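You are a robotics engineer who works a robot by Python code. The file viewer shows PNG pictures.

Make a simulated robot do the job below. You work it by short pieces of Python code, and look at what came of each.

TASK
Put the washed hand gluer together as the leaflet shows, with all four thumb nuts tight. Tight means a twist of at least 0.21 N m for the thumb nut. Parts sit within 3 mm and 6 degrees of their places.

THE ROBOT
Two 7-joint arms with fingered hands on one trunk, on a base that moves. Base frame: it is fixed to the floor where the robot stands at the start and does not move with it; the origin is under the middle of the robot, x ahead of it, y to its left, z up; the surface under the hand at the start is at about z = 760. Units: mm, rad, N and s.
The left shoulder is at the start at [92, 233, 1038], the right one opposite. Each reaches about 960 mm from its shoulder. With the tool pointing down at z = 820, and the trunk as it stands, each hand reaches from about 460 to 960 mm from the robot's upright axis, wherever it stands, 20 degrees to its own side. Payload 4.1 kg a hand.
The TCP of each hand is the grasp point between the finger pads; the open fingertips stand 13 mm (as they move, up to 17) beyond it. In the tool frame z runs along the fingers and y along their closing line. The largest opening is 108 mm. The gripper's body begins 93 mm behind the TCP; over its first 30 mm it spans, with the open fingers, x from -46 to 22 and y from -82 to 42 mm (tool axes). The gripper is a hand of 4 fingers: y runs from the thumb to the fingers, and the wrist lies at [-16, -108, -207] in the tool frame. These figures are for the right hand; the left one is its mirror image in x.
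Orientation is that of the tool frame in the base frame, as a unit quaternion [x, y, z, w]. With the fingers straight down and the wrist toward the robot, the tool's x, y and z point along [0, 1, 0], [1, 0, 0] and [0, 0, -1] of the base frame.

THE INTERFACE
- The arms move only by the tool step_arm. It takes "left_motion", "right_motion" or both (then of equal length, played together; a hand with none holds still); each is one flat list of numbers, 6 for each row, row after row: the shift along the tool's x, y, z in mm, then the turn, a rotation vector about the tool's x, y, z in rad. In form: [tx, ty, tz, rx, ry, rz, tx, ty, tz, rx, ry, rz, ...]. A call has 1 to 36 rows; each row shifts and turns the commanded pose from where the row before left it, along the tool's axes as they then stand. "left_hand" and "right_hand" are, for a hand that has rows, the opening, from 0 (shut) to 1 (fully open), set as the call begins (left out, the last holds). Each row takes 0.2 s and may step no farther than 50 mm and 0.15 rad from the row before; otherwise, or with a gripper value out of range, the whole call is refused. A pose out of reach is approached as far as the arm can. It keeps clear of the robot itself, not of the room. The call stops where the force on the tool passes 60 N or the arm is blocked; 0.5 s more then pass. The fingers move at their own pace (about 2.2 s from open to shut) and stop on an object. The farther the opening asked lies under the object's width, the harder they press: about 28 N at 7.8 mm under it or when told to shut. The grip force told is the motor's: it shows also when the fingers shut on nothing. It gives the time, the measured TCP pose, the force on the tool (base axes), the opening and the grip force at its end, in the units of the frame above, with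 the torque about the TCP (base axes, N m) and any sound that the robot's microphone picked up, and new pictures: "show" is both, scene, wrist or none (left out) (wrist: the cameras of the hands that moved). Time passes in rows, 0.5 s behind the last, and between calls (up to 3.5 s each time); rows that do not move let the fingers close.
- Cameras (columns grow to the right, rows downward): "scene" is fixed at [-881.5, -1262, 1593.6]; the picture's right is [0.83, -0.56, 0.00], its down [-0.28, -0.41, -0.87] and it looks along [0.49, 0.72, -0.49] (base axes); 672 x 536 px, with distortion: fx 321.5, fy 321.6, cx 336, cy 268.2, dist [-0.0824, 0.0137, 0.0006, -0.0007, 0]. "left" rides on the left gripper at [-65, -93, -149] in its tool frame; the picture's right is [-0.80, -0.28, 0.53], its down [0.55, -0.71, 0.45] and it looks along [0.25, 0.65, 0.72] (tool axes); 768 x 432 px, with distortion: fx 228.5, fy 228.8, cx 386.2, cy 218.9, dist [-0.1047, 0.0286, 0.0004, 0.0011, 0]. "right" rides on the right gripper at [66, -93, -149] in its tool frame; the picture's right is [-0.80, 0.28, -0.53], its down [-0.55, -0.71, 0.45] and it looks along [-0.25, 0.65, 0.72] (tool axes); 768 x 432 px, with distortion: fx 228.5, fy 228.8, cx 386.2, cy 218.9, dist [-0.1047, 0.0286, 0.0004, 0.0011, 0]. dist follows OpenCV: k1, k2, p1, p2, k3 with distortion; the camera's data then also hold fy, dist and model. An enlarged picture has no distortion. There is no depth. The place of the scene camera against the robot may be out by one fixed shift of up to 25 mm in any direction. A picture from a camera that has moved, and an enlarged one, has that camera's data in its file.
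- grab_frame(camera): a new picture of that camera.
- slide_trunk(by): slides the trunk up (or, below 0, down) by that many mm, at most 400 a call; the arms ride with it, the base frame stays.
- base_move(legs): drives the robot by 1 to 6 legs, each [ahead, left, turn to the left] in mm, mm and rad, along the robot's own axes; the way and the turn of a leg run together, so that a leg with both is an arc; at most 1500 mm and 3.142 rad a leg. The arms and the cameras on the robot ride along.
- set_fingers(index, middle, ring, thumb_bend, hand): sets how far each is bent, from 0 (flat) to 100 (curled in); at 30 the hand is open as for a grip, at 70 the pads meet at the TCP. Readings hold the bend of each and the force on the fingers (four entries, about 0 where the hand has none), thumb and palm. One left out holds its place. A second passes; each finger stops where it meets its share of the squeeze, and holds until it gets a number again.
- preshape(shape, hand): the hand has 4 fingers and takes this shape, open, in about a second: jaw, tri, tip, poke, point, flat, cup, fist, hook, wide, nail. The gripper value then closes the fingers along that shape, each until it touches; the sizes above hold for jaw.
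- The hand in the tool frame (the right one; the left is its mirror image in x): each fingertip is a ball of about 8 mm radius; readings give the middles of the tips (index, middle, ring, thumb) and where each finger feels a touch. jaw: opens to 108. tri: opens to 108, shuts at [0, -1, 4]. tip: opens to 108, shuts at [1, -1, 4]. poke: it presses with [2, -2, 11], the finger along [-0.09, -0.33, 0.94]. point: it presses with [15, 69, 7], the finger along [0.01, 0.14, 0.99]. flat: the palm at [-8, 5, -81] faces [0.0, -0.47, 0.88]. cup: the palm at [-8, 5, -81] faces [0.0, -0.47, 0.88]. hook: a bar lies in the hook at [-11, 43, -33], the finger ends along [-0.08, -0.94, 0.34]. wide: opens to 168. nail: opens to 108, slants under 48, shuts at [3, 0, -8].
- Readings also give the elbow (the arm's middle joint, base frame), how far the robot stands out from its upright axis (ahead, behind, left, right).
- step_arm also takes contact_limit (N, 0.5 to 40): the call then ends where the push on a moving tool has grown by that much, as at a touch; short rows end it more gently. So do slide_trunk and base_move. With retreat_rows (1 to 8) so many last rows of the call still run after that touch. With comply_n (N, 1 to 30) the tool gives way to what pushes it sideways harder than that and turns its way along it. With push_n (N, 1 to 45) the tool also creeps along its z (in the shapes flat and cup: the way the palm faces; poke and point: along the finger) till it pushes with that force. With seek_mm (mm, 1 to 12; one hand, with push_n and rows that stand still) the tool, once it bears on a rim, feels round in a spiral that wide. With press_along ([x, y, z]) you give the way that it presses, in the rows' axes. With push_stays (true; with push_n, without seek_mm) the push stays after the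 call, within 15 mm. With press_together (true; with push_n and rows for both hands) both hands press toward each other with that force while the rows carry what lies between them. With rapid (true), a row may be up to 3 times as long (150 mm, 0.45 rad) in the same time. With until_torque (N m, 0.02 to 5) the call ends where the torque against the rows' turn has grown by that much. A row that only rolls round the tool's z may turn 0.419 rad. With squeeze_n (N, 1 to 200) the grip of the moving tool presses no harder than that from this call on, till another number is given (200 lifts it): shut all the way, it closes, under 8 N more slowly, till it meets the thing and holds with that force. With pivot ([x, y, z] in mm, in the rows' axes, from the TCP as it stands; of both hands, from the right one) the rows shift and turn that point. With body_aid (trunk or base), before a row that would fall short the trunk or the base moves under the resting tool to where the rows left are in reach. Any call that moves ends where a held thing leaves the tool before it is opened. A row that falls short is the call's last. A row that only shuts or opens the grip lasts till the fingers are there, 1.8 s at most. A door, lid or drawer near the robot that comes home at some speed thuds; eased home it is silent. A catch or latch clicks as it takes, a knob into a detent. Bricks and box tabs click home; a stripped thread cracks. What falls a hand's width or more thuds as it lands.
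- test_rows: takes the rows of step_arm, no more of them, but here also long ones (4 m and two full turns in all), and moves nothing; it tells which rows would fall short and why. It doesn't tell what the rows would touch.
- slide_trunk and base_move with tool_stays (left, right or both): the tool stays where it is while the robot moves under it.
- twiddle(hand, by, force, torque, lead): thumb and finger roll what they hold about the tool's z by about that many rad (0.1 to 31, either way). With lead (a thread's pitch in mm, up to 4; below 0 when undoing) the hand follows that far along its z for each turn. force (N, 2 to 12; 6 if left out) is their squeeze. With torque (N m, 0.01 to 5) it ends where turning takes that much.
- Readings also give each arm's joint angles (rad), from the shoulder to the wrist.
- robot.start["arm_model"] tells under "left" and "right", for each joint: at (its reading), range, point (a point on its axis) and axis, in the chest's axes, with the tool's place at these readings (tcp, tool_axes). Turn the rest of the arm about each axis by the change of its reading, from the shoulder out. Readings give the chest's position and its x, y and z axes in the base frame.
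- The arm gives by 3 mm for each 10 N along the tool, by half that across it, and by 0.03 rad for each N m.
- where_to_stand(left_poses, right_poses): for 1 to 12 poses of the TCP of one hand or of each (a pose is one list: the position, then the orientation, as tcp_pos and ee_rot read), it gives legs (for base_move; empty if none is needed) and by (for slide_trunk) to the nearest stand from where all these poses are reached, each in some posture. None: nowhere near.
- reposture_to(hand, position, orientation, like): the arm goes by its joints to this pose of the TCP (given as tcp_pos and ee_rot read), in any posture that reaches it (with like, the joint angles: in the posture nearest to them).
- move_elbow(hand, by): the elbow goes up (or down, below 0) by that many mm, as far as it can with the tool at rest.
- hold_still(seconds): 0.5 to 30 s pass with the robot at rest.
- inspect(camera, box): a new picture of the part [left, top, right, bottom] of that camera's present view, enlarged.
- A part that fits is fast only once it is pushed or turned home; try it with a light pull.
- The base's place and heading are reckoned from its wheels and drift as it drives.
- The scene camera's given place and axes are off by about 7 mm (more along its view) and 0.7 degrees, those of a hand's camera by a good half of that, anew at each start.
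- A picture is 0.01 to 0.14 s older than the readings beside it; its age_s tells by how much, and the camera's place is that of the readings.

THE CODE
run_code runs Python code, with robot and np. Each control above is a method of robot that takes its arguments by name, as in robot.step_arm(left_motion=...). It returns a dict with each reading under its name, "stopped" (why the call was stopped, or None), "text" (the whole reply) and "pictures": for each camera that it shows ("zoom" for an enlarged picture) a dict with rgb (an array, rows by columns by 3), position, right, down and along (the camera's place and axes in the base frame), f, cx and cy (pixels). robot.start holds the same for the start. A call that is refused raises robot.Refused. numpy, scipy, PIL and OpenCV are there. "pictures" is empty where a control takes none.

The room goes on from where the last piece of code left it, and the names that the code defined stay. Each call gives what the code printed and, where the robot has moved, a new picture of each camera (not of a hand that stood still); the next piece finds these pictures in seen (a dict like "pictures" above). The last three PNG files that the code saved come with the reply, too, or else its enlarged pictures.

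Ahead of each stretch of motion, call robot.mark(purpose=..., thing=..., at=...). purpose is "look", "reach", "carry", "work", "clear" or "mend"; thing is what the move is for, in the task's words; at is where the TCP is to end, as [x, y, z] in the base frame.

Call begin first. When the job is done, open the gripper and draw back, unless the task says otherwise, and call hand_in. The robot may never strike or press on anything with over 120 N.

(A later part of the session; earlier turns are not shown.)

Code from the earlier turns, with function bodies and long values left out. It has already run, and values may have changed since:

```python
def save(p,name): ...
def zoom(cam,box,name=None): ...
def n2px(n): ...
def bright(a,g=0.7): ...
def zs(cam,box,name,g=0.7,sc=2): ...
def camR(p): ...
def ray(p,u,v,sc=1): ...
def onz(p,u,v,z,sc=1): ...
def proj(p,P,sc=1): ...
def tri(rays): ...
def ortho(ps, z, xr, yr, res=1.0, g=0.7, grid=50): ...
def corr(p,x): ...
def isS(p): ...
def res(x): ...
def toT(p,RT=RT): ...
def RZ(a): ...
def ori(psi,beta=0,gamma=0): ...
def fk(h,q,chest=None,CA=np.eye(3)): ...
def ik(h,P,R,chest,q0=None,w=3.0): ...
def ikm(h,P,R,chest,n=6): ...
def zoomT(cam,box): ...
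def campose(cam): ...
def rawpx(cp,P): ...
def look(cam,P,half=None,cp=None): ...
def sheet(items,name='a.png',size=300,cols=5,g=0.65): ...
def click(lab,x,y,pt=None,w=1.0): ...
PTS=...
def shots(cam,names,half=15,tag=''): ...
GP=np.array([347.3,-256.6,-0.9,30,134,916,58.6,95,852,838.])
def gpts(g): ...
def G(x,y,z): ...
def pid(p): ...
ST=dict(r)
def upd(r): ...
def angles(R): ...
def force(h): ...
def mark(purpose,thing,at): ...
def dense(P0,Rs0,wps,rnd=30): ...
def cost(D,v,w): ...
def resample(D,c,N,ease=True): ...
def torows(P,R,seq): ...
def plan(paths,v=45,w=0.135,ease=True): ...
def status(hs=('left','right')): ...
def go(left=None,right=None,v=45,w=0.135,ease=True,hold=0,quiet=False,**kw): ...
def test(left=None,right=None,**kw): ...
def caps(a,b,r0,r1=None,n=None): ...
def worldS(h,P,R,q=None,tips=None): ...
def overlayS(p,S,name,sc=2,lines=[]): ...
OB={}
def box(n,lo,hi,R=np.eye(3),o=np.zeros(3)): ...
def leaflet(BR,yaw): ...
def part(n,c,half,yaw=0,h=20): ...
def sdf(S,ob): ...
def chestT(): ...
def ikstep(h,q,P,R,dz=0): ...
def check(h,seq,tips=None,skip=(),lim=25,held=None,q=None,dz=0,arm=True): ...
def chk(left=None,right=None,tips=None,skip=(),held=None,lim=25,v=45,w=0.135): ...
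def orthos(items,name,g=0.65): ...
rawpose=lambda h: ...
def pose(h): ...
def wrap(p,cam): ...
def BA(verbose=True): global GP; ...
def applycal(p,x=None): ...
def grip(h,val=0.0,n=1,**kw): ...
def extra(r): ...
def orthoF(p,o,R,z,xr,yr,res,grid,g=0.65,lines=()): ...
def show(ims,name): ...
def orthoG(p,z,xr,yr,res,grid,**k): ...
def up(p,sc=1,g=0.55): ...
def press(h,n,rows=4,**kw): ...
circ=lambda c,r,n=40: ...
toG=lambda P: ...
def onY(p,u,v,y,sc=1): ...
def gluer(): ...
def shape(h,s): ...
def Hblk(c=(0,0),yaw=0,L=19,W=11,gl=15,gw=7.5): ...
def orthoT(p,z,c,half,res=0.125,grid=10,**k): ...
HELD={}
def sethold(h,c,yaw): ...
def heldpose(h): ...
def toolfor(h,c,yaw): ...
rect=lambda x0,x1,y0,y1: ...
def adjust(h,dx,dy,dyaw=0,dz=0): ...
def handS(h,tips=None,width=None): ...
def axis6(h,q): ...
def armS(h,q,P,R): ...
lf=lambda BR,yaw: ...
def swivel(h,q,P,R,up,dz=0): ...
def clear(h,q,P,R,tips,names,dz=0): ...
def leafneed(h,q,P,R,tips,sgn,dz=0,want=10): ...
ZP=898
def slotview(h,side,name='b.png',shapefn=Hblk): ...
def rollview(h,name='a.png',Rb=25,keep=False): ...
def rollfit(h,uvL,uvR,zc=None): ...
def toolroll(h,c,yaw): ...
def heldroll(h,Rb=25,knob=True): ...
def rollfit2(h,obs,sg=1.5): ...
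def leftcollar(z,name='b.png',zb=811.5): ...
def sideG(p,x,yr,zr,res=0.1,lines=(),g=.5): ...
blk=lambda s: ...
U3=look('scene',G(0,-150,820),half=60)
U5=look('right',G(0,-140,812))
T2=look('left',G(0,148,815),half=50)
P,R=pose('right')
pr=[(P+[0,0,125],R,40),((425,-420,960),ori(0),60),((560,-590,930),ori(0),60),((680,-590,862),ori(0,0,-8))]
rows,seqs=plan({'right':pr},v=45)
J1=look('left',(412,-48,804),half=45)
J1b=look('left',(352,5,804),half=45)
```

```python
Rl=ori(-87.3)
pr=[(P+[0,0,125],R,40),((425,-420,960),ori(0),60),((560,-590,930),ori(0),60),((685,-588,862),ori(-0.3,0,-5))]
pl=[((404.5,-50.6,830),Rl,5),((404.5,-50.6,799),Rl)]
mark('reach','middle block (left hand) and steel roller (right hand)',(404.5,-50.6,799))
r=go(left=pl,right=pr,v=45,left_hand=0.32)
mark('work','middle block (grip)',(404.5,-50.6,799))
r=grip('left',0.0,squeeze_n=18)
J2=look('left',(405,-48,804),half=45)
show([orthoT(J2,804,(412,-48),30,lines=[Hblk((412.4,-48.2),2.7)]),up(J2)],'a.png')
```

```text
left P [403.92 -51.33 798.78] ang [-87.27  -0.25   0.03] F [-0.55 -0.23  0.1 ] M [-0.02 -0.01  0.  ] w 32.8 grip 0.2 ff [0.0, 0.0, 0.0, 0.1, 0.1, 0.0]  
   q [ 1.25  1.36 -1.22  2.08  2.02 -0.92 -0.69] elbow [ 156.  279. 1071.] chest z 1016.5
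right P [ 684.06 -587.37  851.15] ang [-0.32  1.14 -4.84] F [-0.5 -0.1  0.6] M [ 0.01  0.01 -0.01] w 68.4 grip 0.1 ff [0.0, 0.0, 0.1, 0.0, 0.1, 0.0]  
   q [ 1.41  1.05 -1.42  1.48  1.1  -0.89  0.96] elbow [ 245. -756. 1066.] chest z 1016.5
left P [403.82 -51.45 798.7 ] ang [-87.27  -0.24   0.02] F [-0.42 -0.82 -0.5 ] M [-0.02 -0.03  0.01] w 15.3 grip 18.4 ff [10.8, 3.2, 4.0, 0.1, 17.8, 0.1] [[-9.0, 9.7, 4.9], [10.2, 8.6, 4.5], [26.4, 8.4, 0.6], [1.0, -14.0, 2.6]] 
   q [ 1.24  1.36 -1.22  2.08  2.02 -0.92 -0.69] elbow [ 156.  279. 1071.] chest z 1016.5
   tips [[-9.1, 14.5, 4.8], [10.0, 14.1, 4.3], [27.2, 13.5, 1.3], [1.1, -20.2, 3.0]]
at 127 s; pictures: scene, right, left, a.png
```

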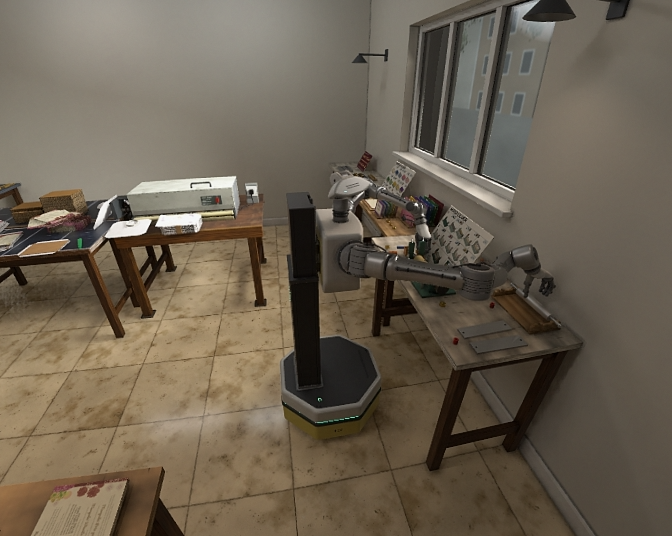

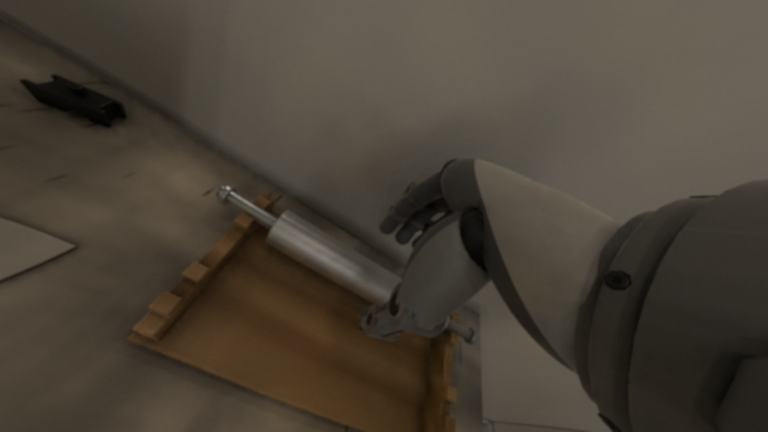

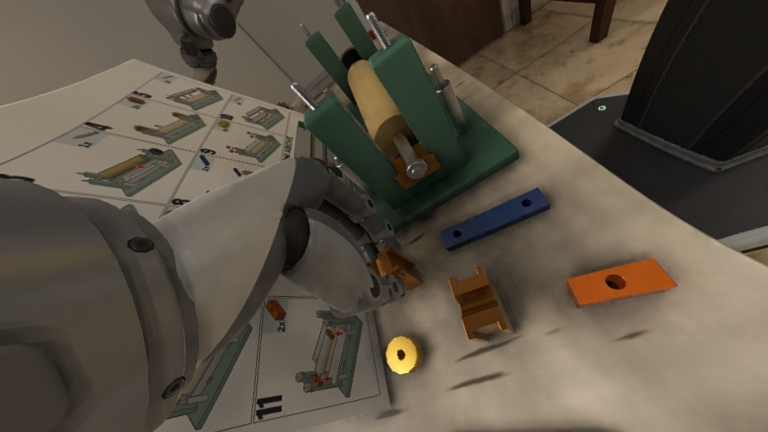

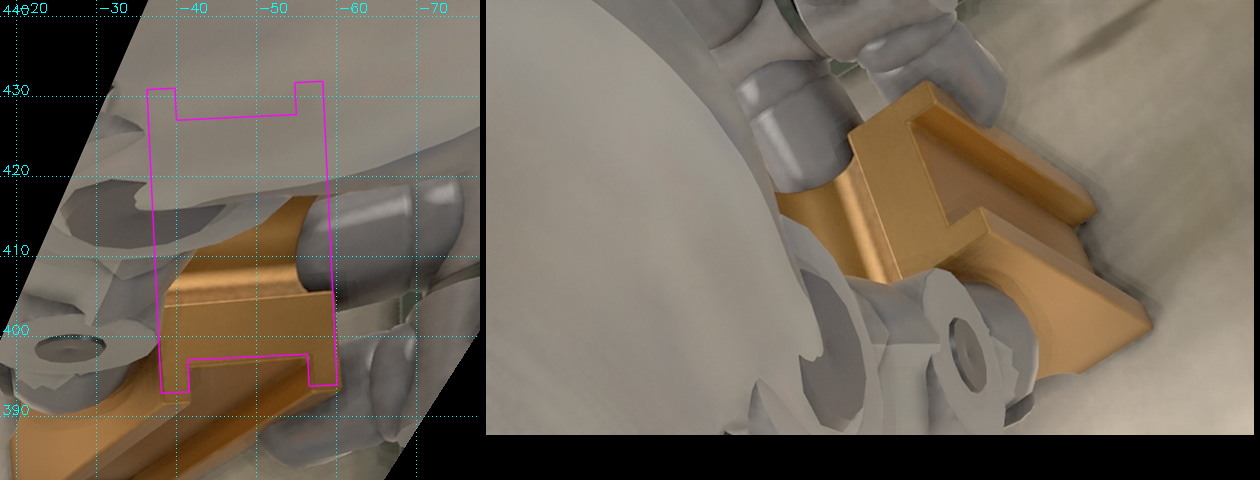

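```python
sethold('left',(411.3,-48.5,804),4.3); del OB['mid2']
Pt,Rt=toolfor('left',G(0,-135,947),GP[2]); print(Pt,angles(Rt))
P,R=pose('left')
pl=[(P+[0,0,172],R,45),(Pt+[0,0,34],Rt,20),(Pt,Rt)]
rows,seqs=plan({'left':pl},v=40); check('left',seqs['left'],held=[(8+dx,-3,z,12) for dx in(-8,8) for z in(5,28)],lim=25)
t=robot.test_rows(left_motion=[float(x) for x in rows['left'].ravel()])['text']; print(t[:200])
def slotview(h,side,name='b.png',shapefn=Hblk,hh=18):
    c,Rb=heldpose(h); cg=toG(c); yw=np.degrees(np.arctan2(Rb[1,0],Rb[0,0]))-GP[2]; print('held in G',cg,'yaw',round(yw,2),'tilt',np.degrees(Rb[:2,2]))
    p=look(h,G(-10,side*135,(cg[2]+898)/2),half=58); y=side*135; cb=toG(c-Rb[:,2]*hh)
    ims=[orthoG(p,cg[2],(-30,20),(y-20,y+20),0.1,10,g=.55,lines=[shapefn(cg,yw)]),orthoG(p,cb[2],(-30,20),(y-20,y+20),0.1,10,g=.55,lines=[shapefn(cb,yw)]),
         orthoG(p,ZP,(-48,2),(y-20,y+20),0.1,10,g=.55,lines=[rect(s*17,s*41,y-4.7,y+4.7) for s in(1,-1)]+[circ((s*30,y),3) for s in(1,-1)]),up(p)]
    show(ims,name); return p
if t.startswith('every'):
    mark('carry','middle block (right frame)',Pt-[0,0,88])
    r=go(left=pl,v=40); K1=slotview('left',-1,hh=44)
```

```text
held at [ 7.59 -2.59 -5.33]
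[ 336.64 -394.86  941.7 ] [-91.83  -0.24   0.02]
left rows 16 ik err 0.3 end q [ 1.72  0.7  -1.22  2.05  1.77 -0.92  0.14] 
   near: {'table': (11.6, 0, (16, -3, 28)), 'postBL': (21.6, 0, (-9, 33, -36)), 'studBL': (16.4, 6, (0, -3, 28)), 'studBR': (6.7, 15, (16, -3, 28)), 'postFR': (6.4, 15, (0, -3, 28)), 'studFR': (7.3, 15, (0, -3, 28)), 'postBR': (6.1, 15, (16, -3, 28))}
every row is in reach
left fingertips at the last pose, as now bent (base frame): [[146.0, -502.0, 936.0], [163.0, -510.0, 937.0], [179.0, -516.0, 940.0], [169.0, -475.0, 938.0]]
left P [ 336.66 -394.45  940.24] ang [-91.83  -0.03  -0.01] F [ 0.28 -0.42 -3.  ] M [-0.01  0.03 -0.01] w 15.9 grip 17.7 ff [10.7, 3.5, 3.7, 0.0, 17.7, 0.0] [[-8.5, 9.1, 4.2], [9.9, 8.9, 3.7], [27.1, 7.8, 0.1], [1.2, -13.3, 2.3]] 
   q [ 1.76  0.73 -1.28  2.08  1.77 -0.86  0.14] elbow [ 307.   54. 1160.] chest z 1021.3
held in G [   0.   -134.59  945.56] yaw -0.0 tilt [-0.2   0.03]
at 131 s; pictures: scene, left, b.png
```

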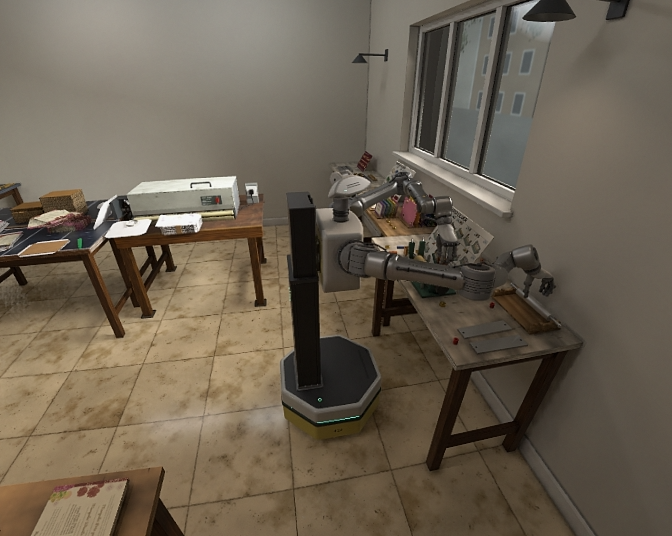

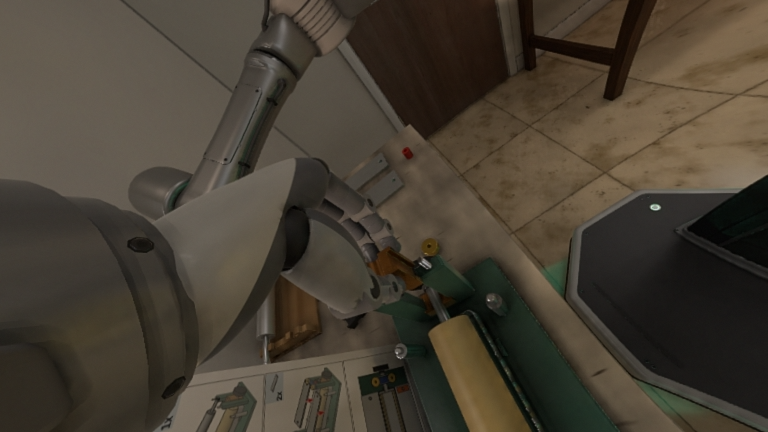

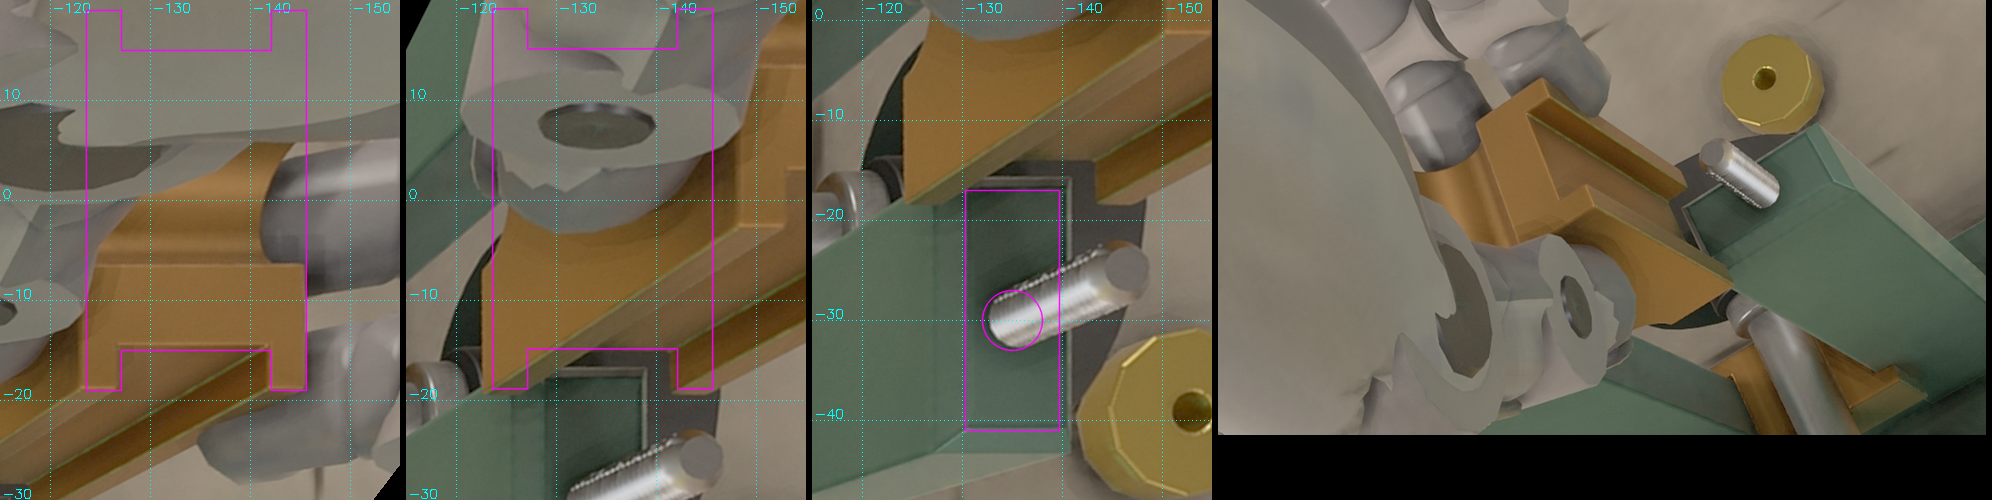

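```python
Pa,Ra=adjust('left',0.5,-1.5,0)
r=go(left=[(Pa+[0,0,-2],Ra,1),(np.r_[Pa[:2],848],Ra)],v=4.8,contact_limit=6)
print('block top',heldpose('left')[0])
K3=look('left',G(0,-135,835),half=60); V1=look('scene',G(0,-140,840),half=60); show([up(K3,1.3,.5),up(V1,1.2)],'a.png')
```

```text
STOPPED stopped in row 22 (left hand): the force on the tool changed by as much as was asked; the commanded pose now lies on the row's line, as far along as the tool got
  >> stopped in row 22 (left hand): the force on the tool changed by as much as was asked; the commanded pose now lies on the row's line, as far along as the tool got
left P [ 336.66 -394.78  853.44] ang [-91.84  -0.1    0.  ] F [ 0.37 -1.15 -1.2 ] M [0.01 0.   0.03] w 14.6 grip 17.7 ff [10.2, 3.2, 3.5, 0.0, 17.0, 0.0] [[-9.4, 9.0, 5.2], [8.9, 7.8, 4.0], [26.7, 8.2, -0.1], [0.8, -14.1, 3.7]] 
   q [ 1.64  0.68 -1.41  2.11  1.54 -0.76  0.21] elbow [ 315.   56. 1107.] chest z 1021.2
block top [ 344.34 -392.44  858.76]
at 136 s; pictures: scene, left, a.png
```

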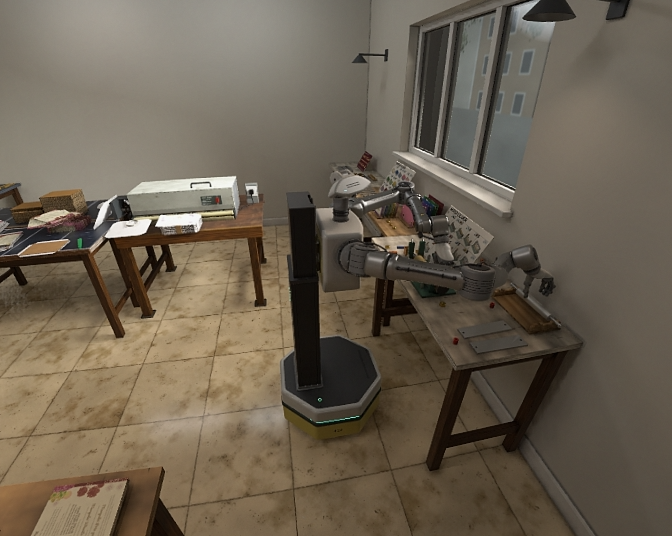

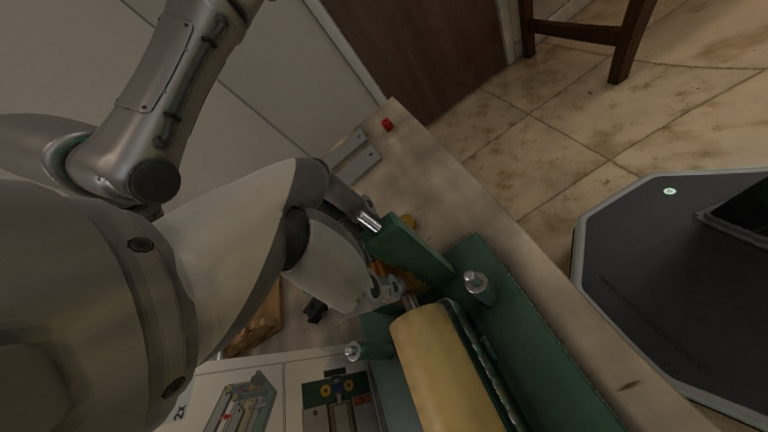

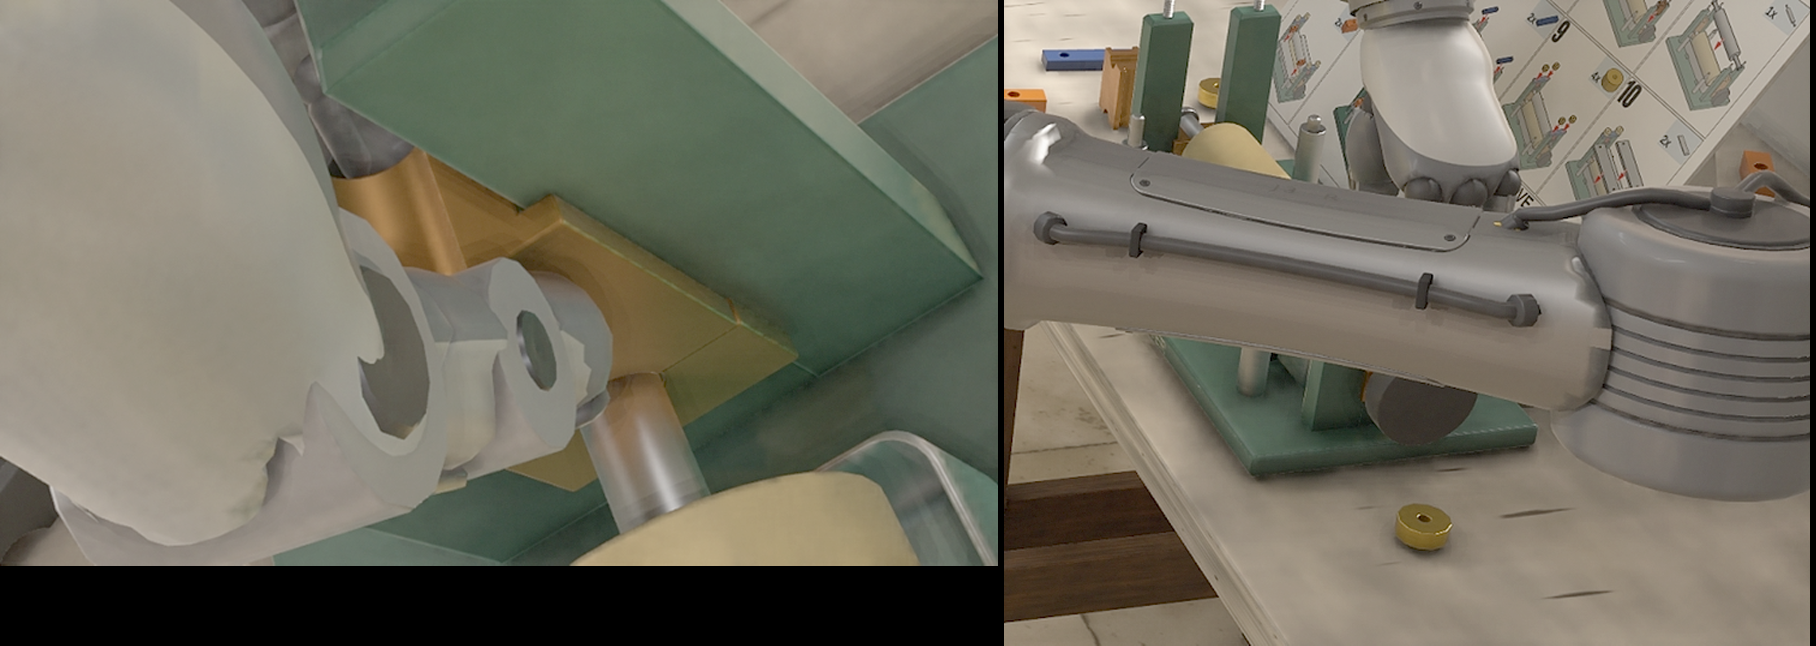

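```python
def safe(paths,v=45,w=0.135,held=None,lim=20,tips=None,skip=()):
    rows,seqs=plan(paths,v,w); ok=True
    for h in paths: check(h,seqs[h],held=held.get(h) if isinstance(held,dict) else held,lim=lim,tips=tips,skip=skip)
    t=robot.test_rows(**{h+'_motion':[float(x) for x in rows[h][:36].ravel()] for h in rows})['text']
    if not t.startswith('every'): print('TEST:',t[:420]); ok=False
    return ok
def blockgrip(h,c,yaw,psi,ztcp,off=8,yoff=2.3):
    R=ori(psi); sx=1 if h=='right' else -1
    return np.r_[c[0],c[1],ztcp]+R[:,0]*off*sx+R[:,1]*yoff,R
mark('reach','middle block',(354,-3,799))
r=grip('left',0.30); HELD.pop('left')
Pg,Rg=blockgrip('left',(352.5,5.4),84.3,-5.7,799); print(Pg)
P,R=pose('left')
pl=[(P+[0,0,100],R,20),((350,-130,955),ori(-60),50),((Pg[0],Pg[1],900),ori(-10),30),(Pg+[0,0,35],Rg)]
if safe({'left':pl}):
    r=go(left=pl,left_hand=0.33)
    J1=look('left',(352,5,804),half=45); show([orthoT(J1,804,(352,5),30,lines=[Hblk((352.5,5.4),84.3)])],'a.png')
```

```text
left P [ 337.45 -394.44  852.69] ang [-91.78  -0.12   0.17] F [0.2  4.74 0.4 ] M [0.02 0.05 0.04] w 32.8 grip 0.1 ff [0.6, 3.6, 0.0, 0.0, 0.2, 0.1] [[-3.3, 26.9, 11.0], [13.0, 27.7, 7.9], None, None] 
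   q [ 1.64  0.68 -1.41  2.12  1.53 -0.77  0.22] elbow [ 314.   50. 1107.] chest z 1021.3
   tips [[-7.9, 23.6, 4.8], [9.4, 20.2, 3.6], [28.0, 23.9, -0.4], [1.9, -24.6, 2.8]]
[353.99  -2.79 799.  ]
left rows 18 ik err 42.0 end q [ 0.57  1.32 -0.54  2.51  0.88 -1.48  1.19] 
   near: {'postFR': (9.8, 0, (-8, 24, 6)), 'studFR': (16.6, 0, (-8, 24, 6)), 'postBR': (11.1, 0, (28, 24, 1)), 'studBR': (16.0, 1, (28, 24, 1)), 'glue': (17.7, 0, (2, -25, 4)), 'knob': (10.0, 0, (-8, 24, 6)), 'studBL': (10.3, 10, (-8, 24, 6)), 'mid1': (18.9, 17, (9, 20, 5))}
TEST: left hand would fall short: row 13, 15, 16, 17 (row 13: joint 4 at its end (1 is at the shoulder); short by 15.0 mm and 0.105 rad; another posture of the arm reaches the last pose; with body_aid the robot looks for a place from which the rows are in reach)
left fingertips at the last pose, as now bent (base frame): [[343.0, -158.0, 829.0], [349.0, -140.0, 831.0], [360.0, -126.0, 834.0], [304.0, -126.0, 831.0]]
at 138 s; pictures: scene, left
```

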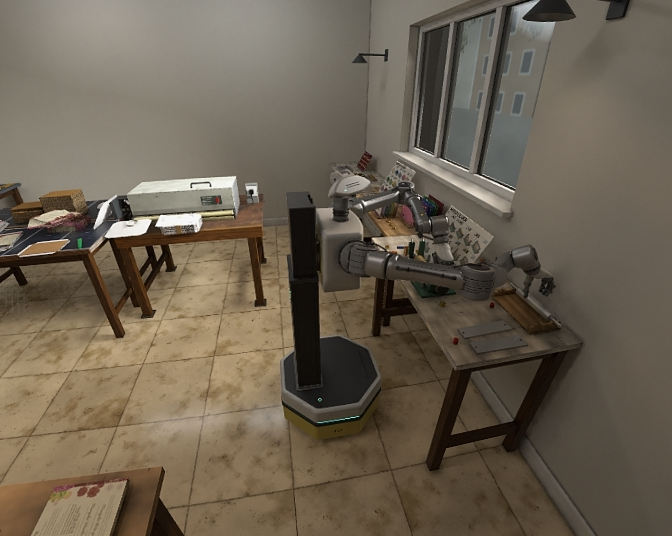

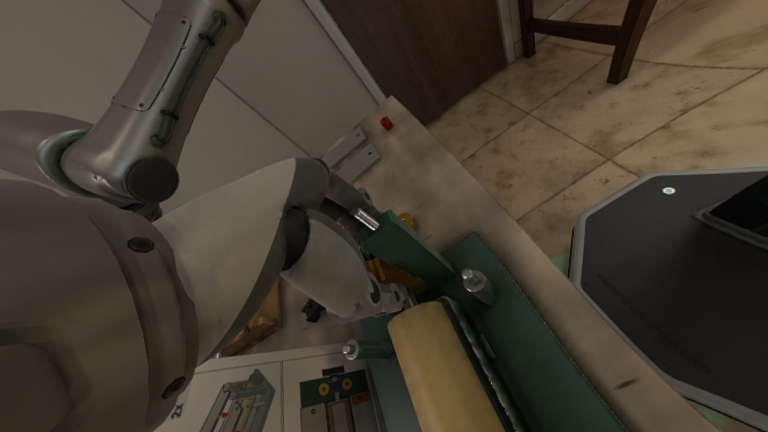

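```python
seq=plan({'left':pl+[(Pg,Rg)]})[1]['left']
for dz in(100,140,180):
    q=np.array(ST['left_joint angles']); es=[]
    for P_,R_ in seq: q,e=ikstep('left',q,P_,R_,dz); es.append(e)
    print(dz,np.round(es,0)[10:],q)
    for n,h,P_,R_,q0 in[('steel','right',(704,-590,803),ori(0,0,-5),ST['right_joint angles']),('steelP','right',(347,-259,865),ori(0),[1.7,.58,-1.58,2.35,1.04,-1.7,2.09]),('bk2','right',(726,-297,775),ori(-10,48),[1.1,0.5,-0.6,1.1,1.34,-0.77,0.71])]:
        q=np.array(q0)
        for i in range(4): q,e=ikstep(h,q,np.array(P_,float),R_,dz)
        print('   ',n,round(e,1),q)
```

```text
100 [ 8. 17. 24. 29. 30. 27.  1.  0.  0.] [ 1.16  1.44 -1.83  2.44  0.24 -0.97  1.72]
    steel 0.0 [ 1.21  0.88 -1.46  1.25  0.91 -0.68  1.01]
    steelP 0.0 [ 1.53  0.6  -1.67  2.37  0.76 -1.61  2.17]
    bk2 0.0 [ 0.96  0.32 -0.8   0.97  0.85 -0.52  1.12]
140 [0. 4. 8. 9. 9. 4. 0. 0. 0.] [ 0.91  1.38 -1.63  2.37  0.2  -1.    1.65]
    steel 0.0 [ 1.17  0.83 -1.48  1.18  0.87 -0.62  1.04]
    steelP 0.0 [ 1.46  0.57 -1.73  2.32  0.66 -1.6   2.18]
    bk2 0.0 [ 0.96  0.27 -0.81  0.84  0.92 -0.44  1.01]
180 [0. 0. 0. 0. 0. 0. 0. 0. 0.] [ 0.69  1.3  -1.45  2.29  0.15 -1.01  1.57]
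    steel 0.0 [ 1.13  0.77 -1.51  1.09  0.83 -0.56  1.06]
    steelP 0.0 [ 1.4   0.54 -1.79  2.26  0.57 -1.57  2.19]
    bk2 0.0 [ 0.99  0.21 -0.85  0.65  1.14 -0.34  0.8 ]
at 138 s; pictures: none, as the robot has not moved
```

```python
mark('clear','middle block (right frame)',pose('left')[0]+[0,0,140])
r=upd(robot.slide_trunk(by=140)); extra(r); status()
mark('reach','middle block',Pg)
pl=[((372,-110,965),ori(-65),50),((372,-5,885),ori(-22),30),(Pg+[0,0,30],Rg)]
if safe({'left':pl}):
    r=go(left=pl,left_hand=0.33)
    J1=look('left',(352,5,804),half=45); show([orthoT(J1,804,(352,5),30,lines=[Hblk((352.5,5.4),84.3)])],'a.png')
```

```text
left P [ 338.08 -395.27  992.36] ang [-91.85  -0.06   0.07] F [ 0.55 -0.53 -0.4 ] M [0.04 0.03 0.  ] w 32.4 grip 0.0 ff [0.0, 0.0, 0.0, 0.0, 0.0, 0.0]  
   q [ 1.64  0.68 -1.41  2.12  1.53 -0.76  0.22] elbow [ 315.   52. 1248.] chest z 1161.6
right P [ 685.   -586.91  991.12] ang [-0.4   1.22 -5.18] F [ 0.26 -0.11  0.5 ] M [-0.01 -0.02  0.  ] w 68.4 grip 0.1 ff [0.1, 0.1, 0.0, 0.1, 0.0, 0.0]  
   q [ 1.4   1.05 -1.41  1.49  1.07 -0.89  0.98] elbow [ 245. -754. 1206.] chest z 1161.6
left rows 16 ik err 0.3 end q [ 0.78  1.4  -1.39  2.43  0.32 -1.07  1.52] 
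   near: {'studBL': (15.7, 8, (-8, 24, 6)), 'mid1': (14.6, 15, (2, -25, 4))}
left P [353.42  -1.76 830.48] ang [-5.88 -0.03 -0.23] F [-0.83 -0.34 -0.1 ] M [0.01 0.03 0.04] w 34.5 grip 0.0 ff [0.0, 0.0, 0.0, 0.1, 0.1, 0.1]  
   q [ 0.77  1.4  -1.4   2.43  0.28 -1.06  1.53] elbow [  91.  313. 1137.] chest z 1170.8
at 143 s; pictures: scene, right, left, a.png
```

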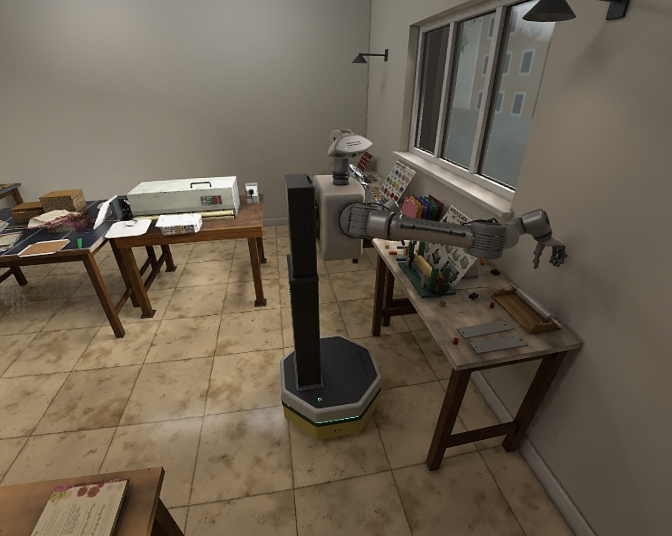

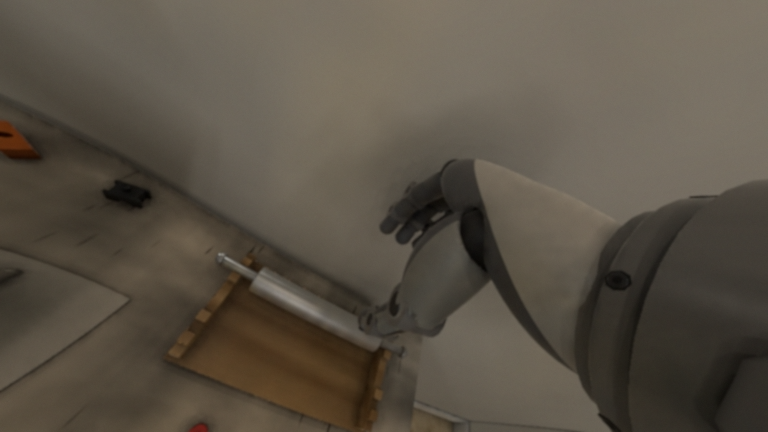

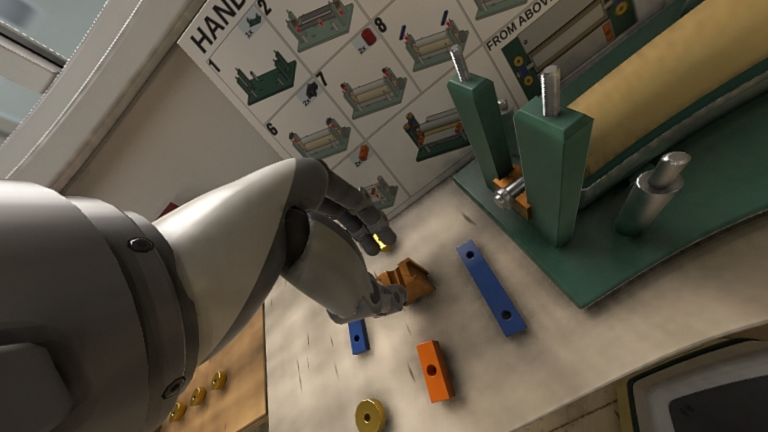

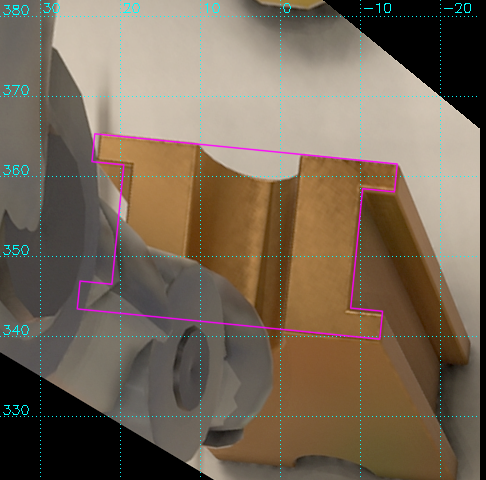

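```python
PTS['b2b']=PTS.get('b2b')
it=shots('left',['sFL','sBL','pFL','b2f','b2b','b1f','gd1','nut1'],half=13,tag='9'); 
GD=look('left',PTS['gd1'],half=45)
r=go(left=[(Pg+[0,-0.4,0],Rg)],v=12)
mark('work','middle block (grip)',Pg)
r=grip('left',0.0,squeeze_n=18)
sheet(it,'a.png',size=220,cols=8)
J2=look('left',(352,0,804),half=45)
show([orthoT(J2,804,(352,5),30,lines=[Hblk((352.5,5.0),84.3)]),orthoT(GD,775.3,PTS['gd1'],32)],'b.png')
```

```text
left P [353.76  -4.3  799.17] ang [-5.86 -0.07 -0.08] F [ 0.21 -0.24 -0.1 ] M [-0.01 -0.    0.01] w 34.5 grip 0.1 ff [0.0, 0.0, 0.1, 0.0, 0.1, 0.0]  
   q [ 0.71  1.34 -1.41  2.37  0.21 -1.05  1.54] elbow [  94.  308. 1112.] chest z 1170.8
left P [353.7   -4.5  799.08] ang [-5.86 -0.02 -0.12] F [-1.05 -0.33  0.3 ] M [-0.01 -0.03  0.02] w 16.2 grip 17.7 ff [10.7, 4.1, 3.6, 0.1, 18.5, 0.0] [[-9.3, 10.1, 4.4], [9.7, 8.9, 4.1], [27.2, 8.2, 1.0], [0.8, -14.3, 3.0]] 
   q [ 0.71  1.34 -1.41  2.37  0.21 -1.05  1.54] elbow [  94.  308. 1112.] chest z 1170.8
   tips [[-8.7, 13.9, 4.2], [9.6, 13.7, 4.2], [28.1, 12.3, 1.6], [1.0, -18.7, 3.2]]
at 147 s; pictures: scene, left, a.png, b.png
```

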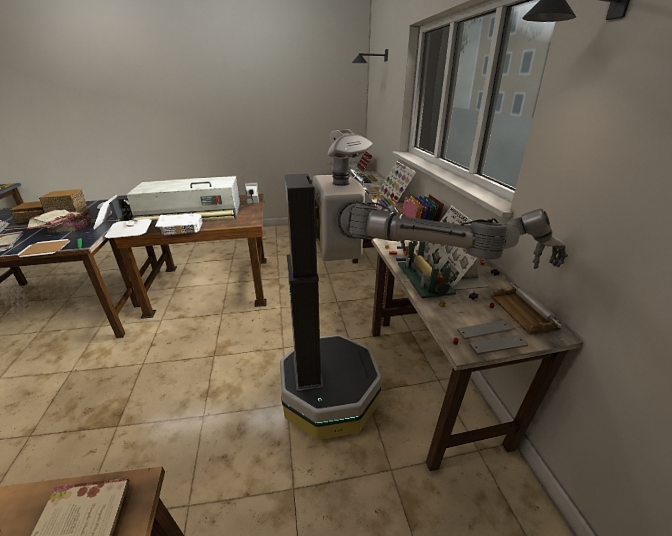

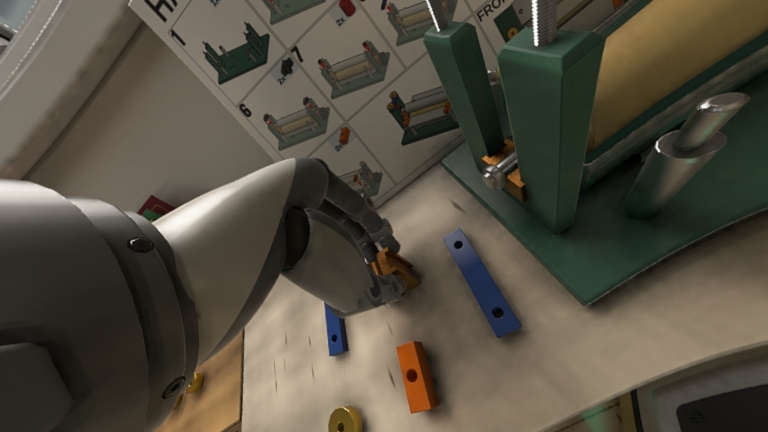

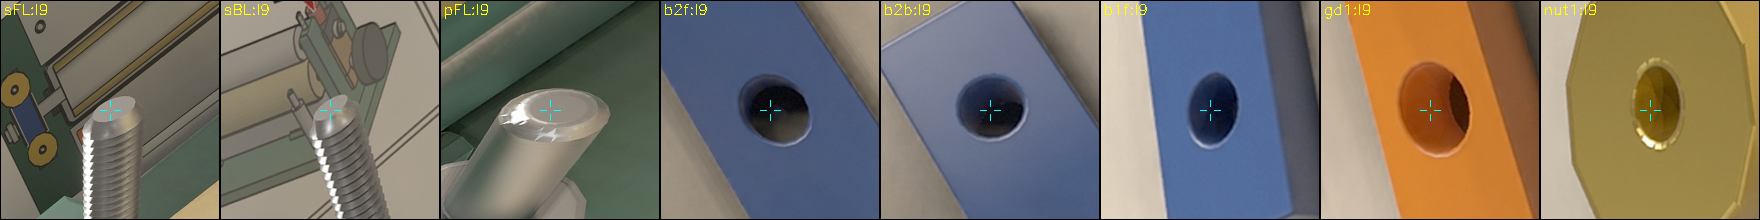

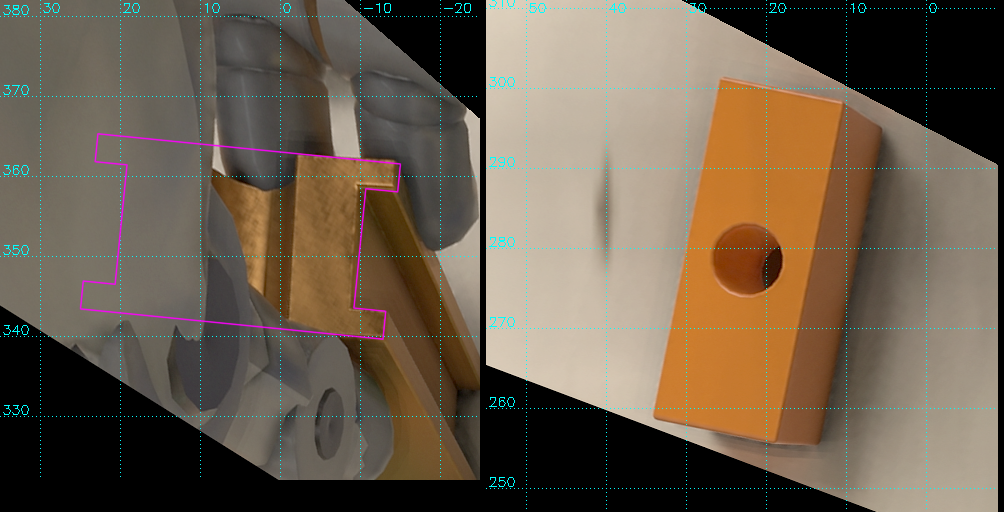

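```python
import inspect as _i
print(status())
print(list(OB.keys()))
```

```text
left P [353.7   -4.5  799.08] ang [-5.86 -0.02 -0.12] F [-1.05 -0.33  0.3 ] M [-0.01 -0.03  0.02] w 16.2 grip 17.7 ff [10.7, 4.1, 3.6, 0.1, 18.5, 0.0] [[-9.3, 10.1, 4.4], [9.7, 8.9, 4.1], [27.2, 8.2, 1.0], [0.8, -14.3, 3.0]] 
   q [ 0.71  1.34 -1.41  2.37  0.21 -1.05  1.54] elbow [  94.  308. 1112.] chest z 1170.8
right P [ 684.65 -587.24  992.07] ang [-0.43  1.08 -5.26] F [-0.8 -1.2 -0.5] M [0.01 0.02 0.  ] w 68.4 grip 0.1 ff [0.0, 0.0, 0.0, 0.0, 0.0, 0.0]  
   q [ 1.39  1.05 -1.41  1.49  1.07 -0.87  0.99] elbow [ 242. -754. 1211.] chest z 1170.8
None
['leaflet', 'lfoot', 'lstrut', 'lstrut2', 'table', 'wall', 'sill', 'boards', 'rack', 'steel', 'gbase', 'postFL', 'studFL', 'pinFL', 'postFR', 'studFR', 'pinFR', 'postBL', 'studBL', 'pinBL', 'postBR', 'studBR', 'pinBR', 'nut4', 'red1', 'red2', 'bk1', 'bk2', 'nut3', 'nut2', 'nut1', 'mid1', 'gd1', 'trough', 'gd2', 'br1', 'br2', 'rackL', 'rackR', 'glue', 'knob']
at 147 s; pictures: none, as the robot has not moved
```

```python
sethold('left',(352.8,5.2,804),85.5); OB.pop('mid1',None)
Pt,Rt=toolfor('left',G(0,135,947),GP[2]); print(Pt,angles(Rt))
P0,R0=pose('left')
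path=[(P0+[0,0,50],R0,25),(np.r_[372,-40,965],ori(-55),40),(np.r_[Pt[0],Pt[1],975],Rt,15),(Pt,Rt)]
print(safe({'left':path}))
```

```text
held at [ 9.55 -1.88 -4.92]
[ 335.95 -124.14  942.08] [-91.62  -0.02  -0.12]
left rows 15 ik err 0.5 end q [ 1.36  1.31 -1.4   2.32  1.84 -0.75 -0.45] 
   near: {'studFL': (15.6, 14, (-9, 14, 6)), 'studBL': (17.5, 14, (28, 12, 3))}
True
at 147 s; pictures: scene
```

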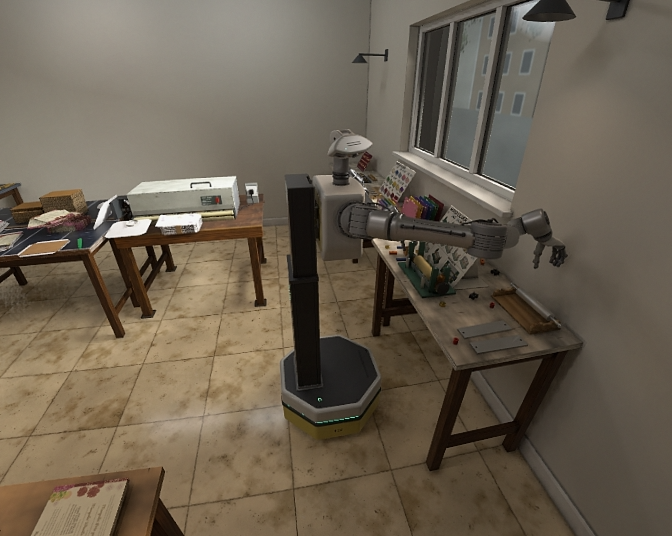

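View /tmp/leaflet.png

```text
The path /tmp/leaflet.png does not exist. Please provide a valid path.
```

```python
import os; print(os.getcwd(), sorted(os.listdir('.'))[:80])
from PIL import Image
im=Image.open('leaflet.png'); print(im.size); im.save('a.png')
```

```text
/workdir/runs/start0 ['.link', '.mark', '.new', '.shown', 'a.png', 'b.png', 'c.png', 'leaflet.png', 'now.json', 'pics', 'printed.txt']
(3000, 2100)
at 147 s; pictures: none, as the robot has not moved
```

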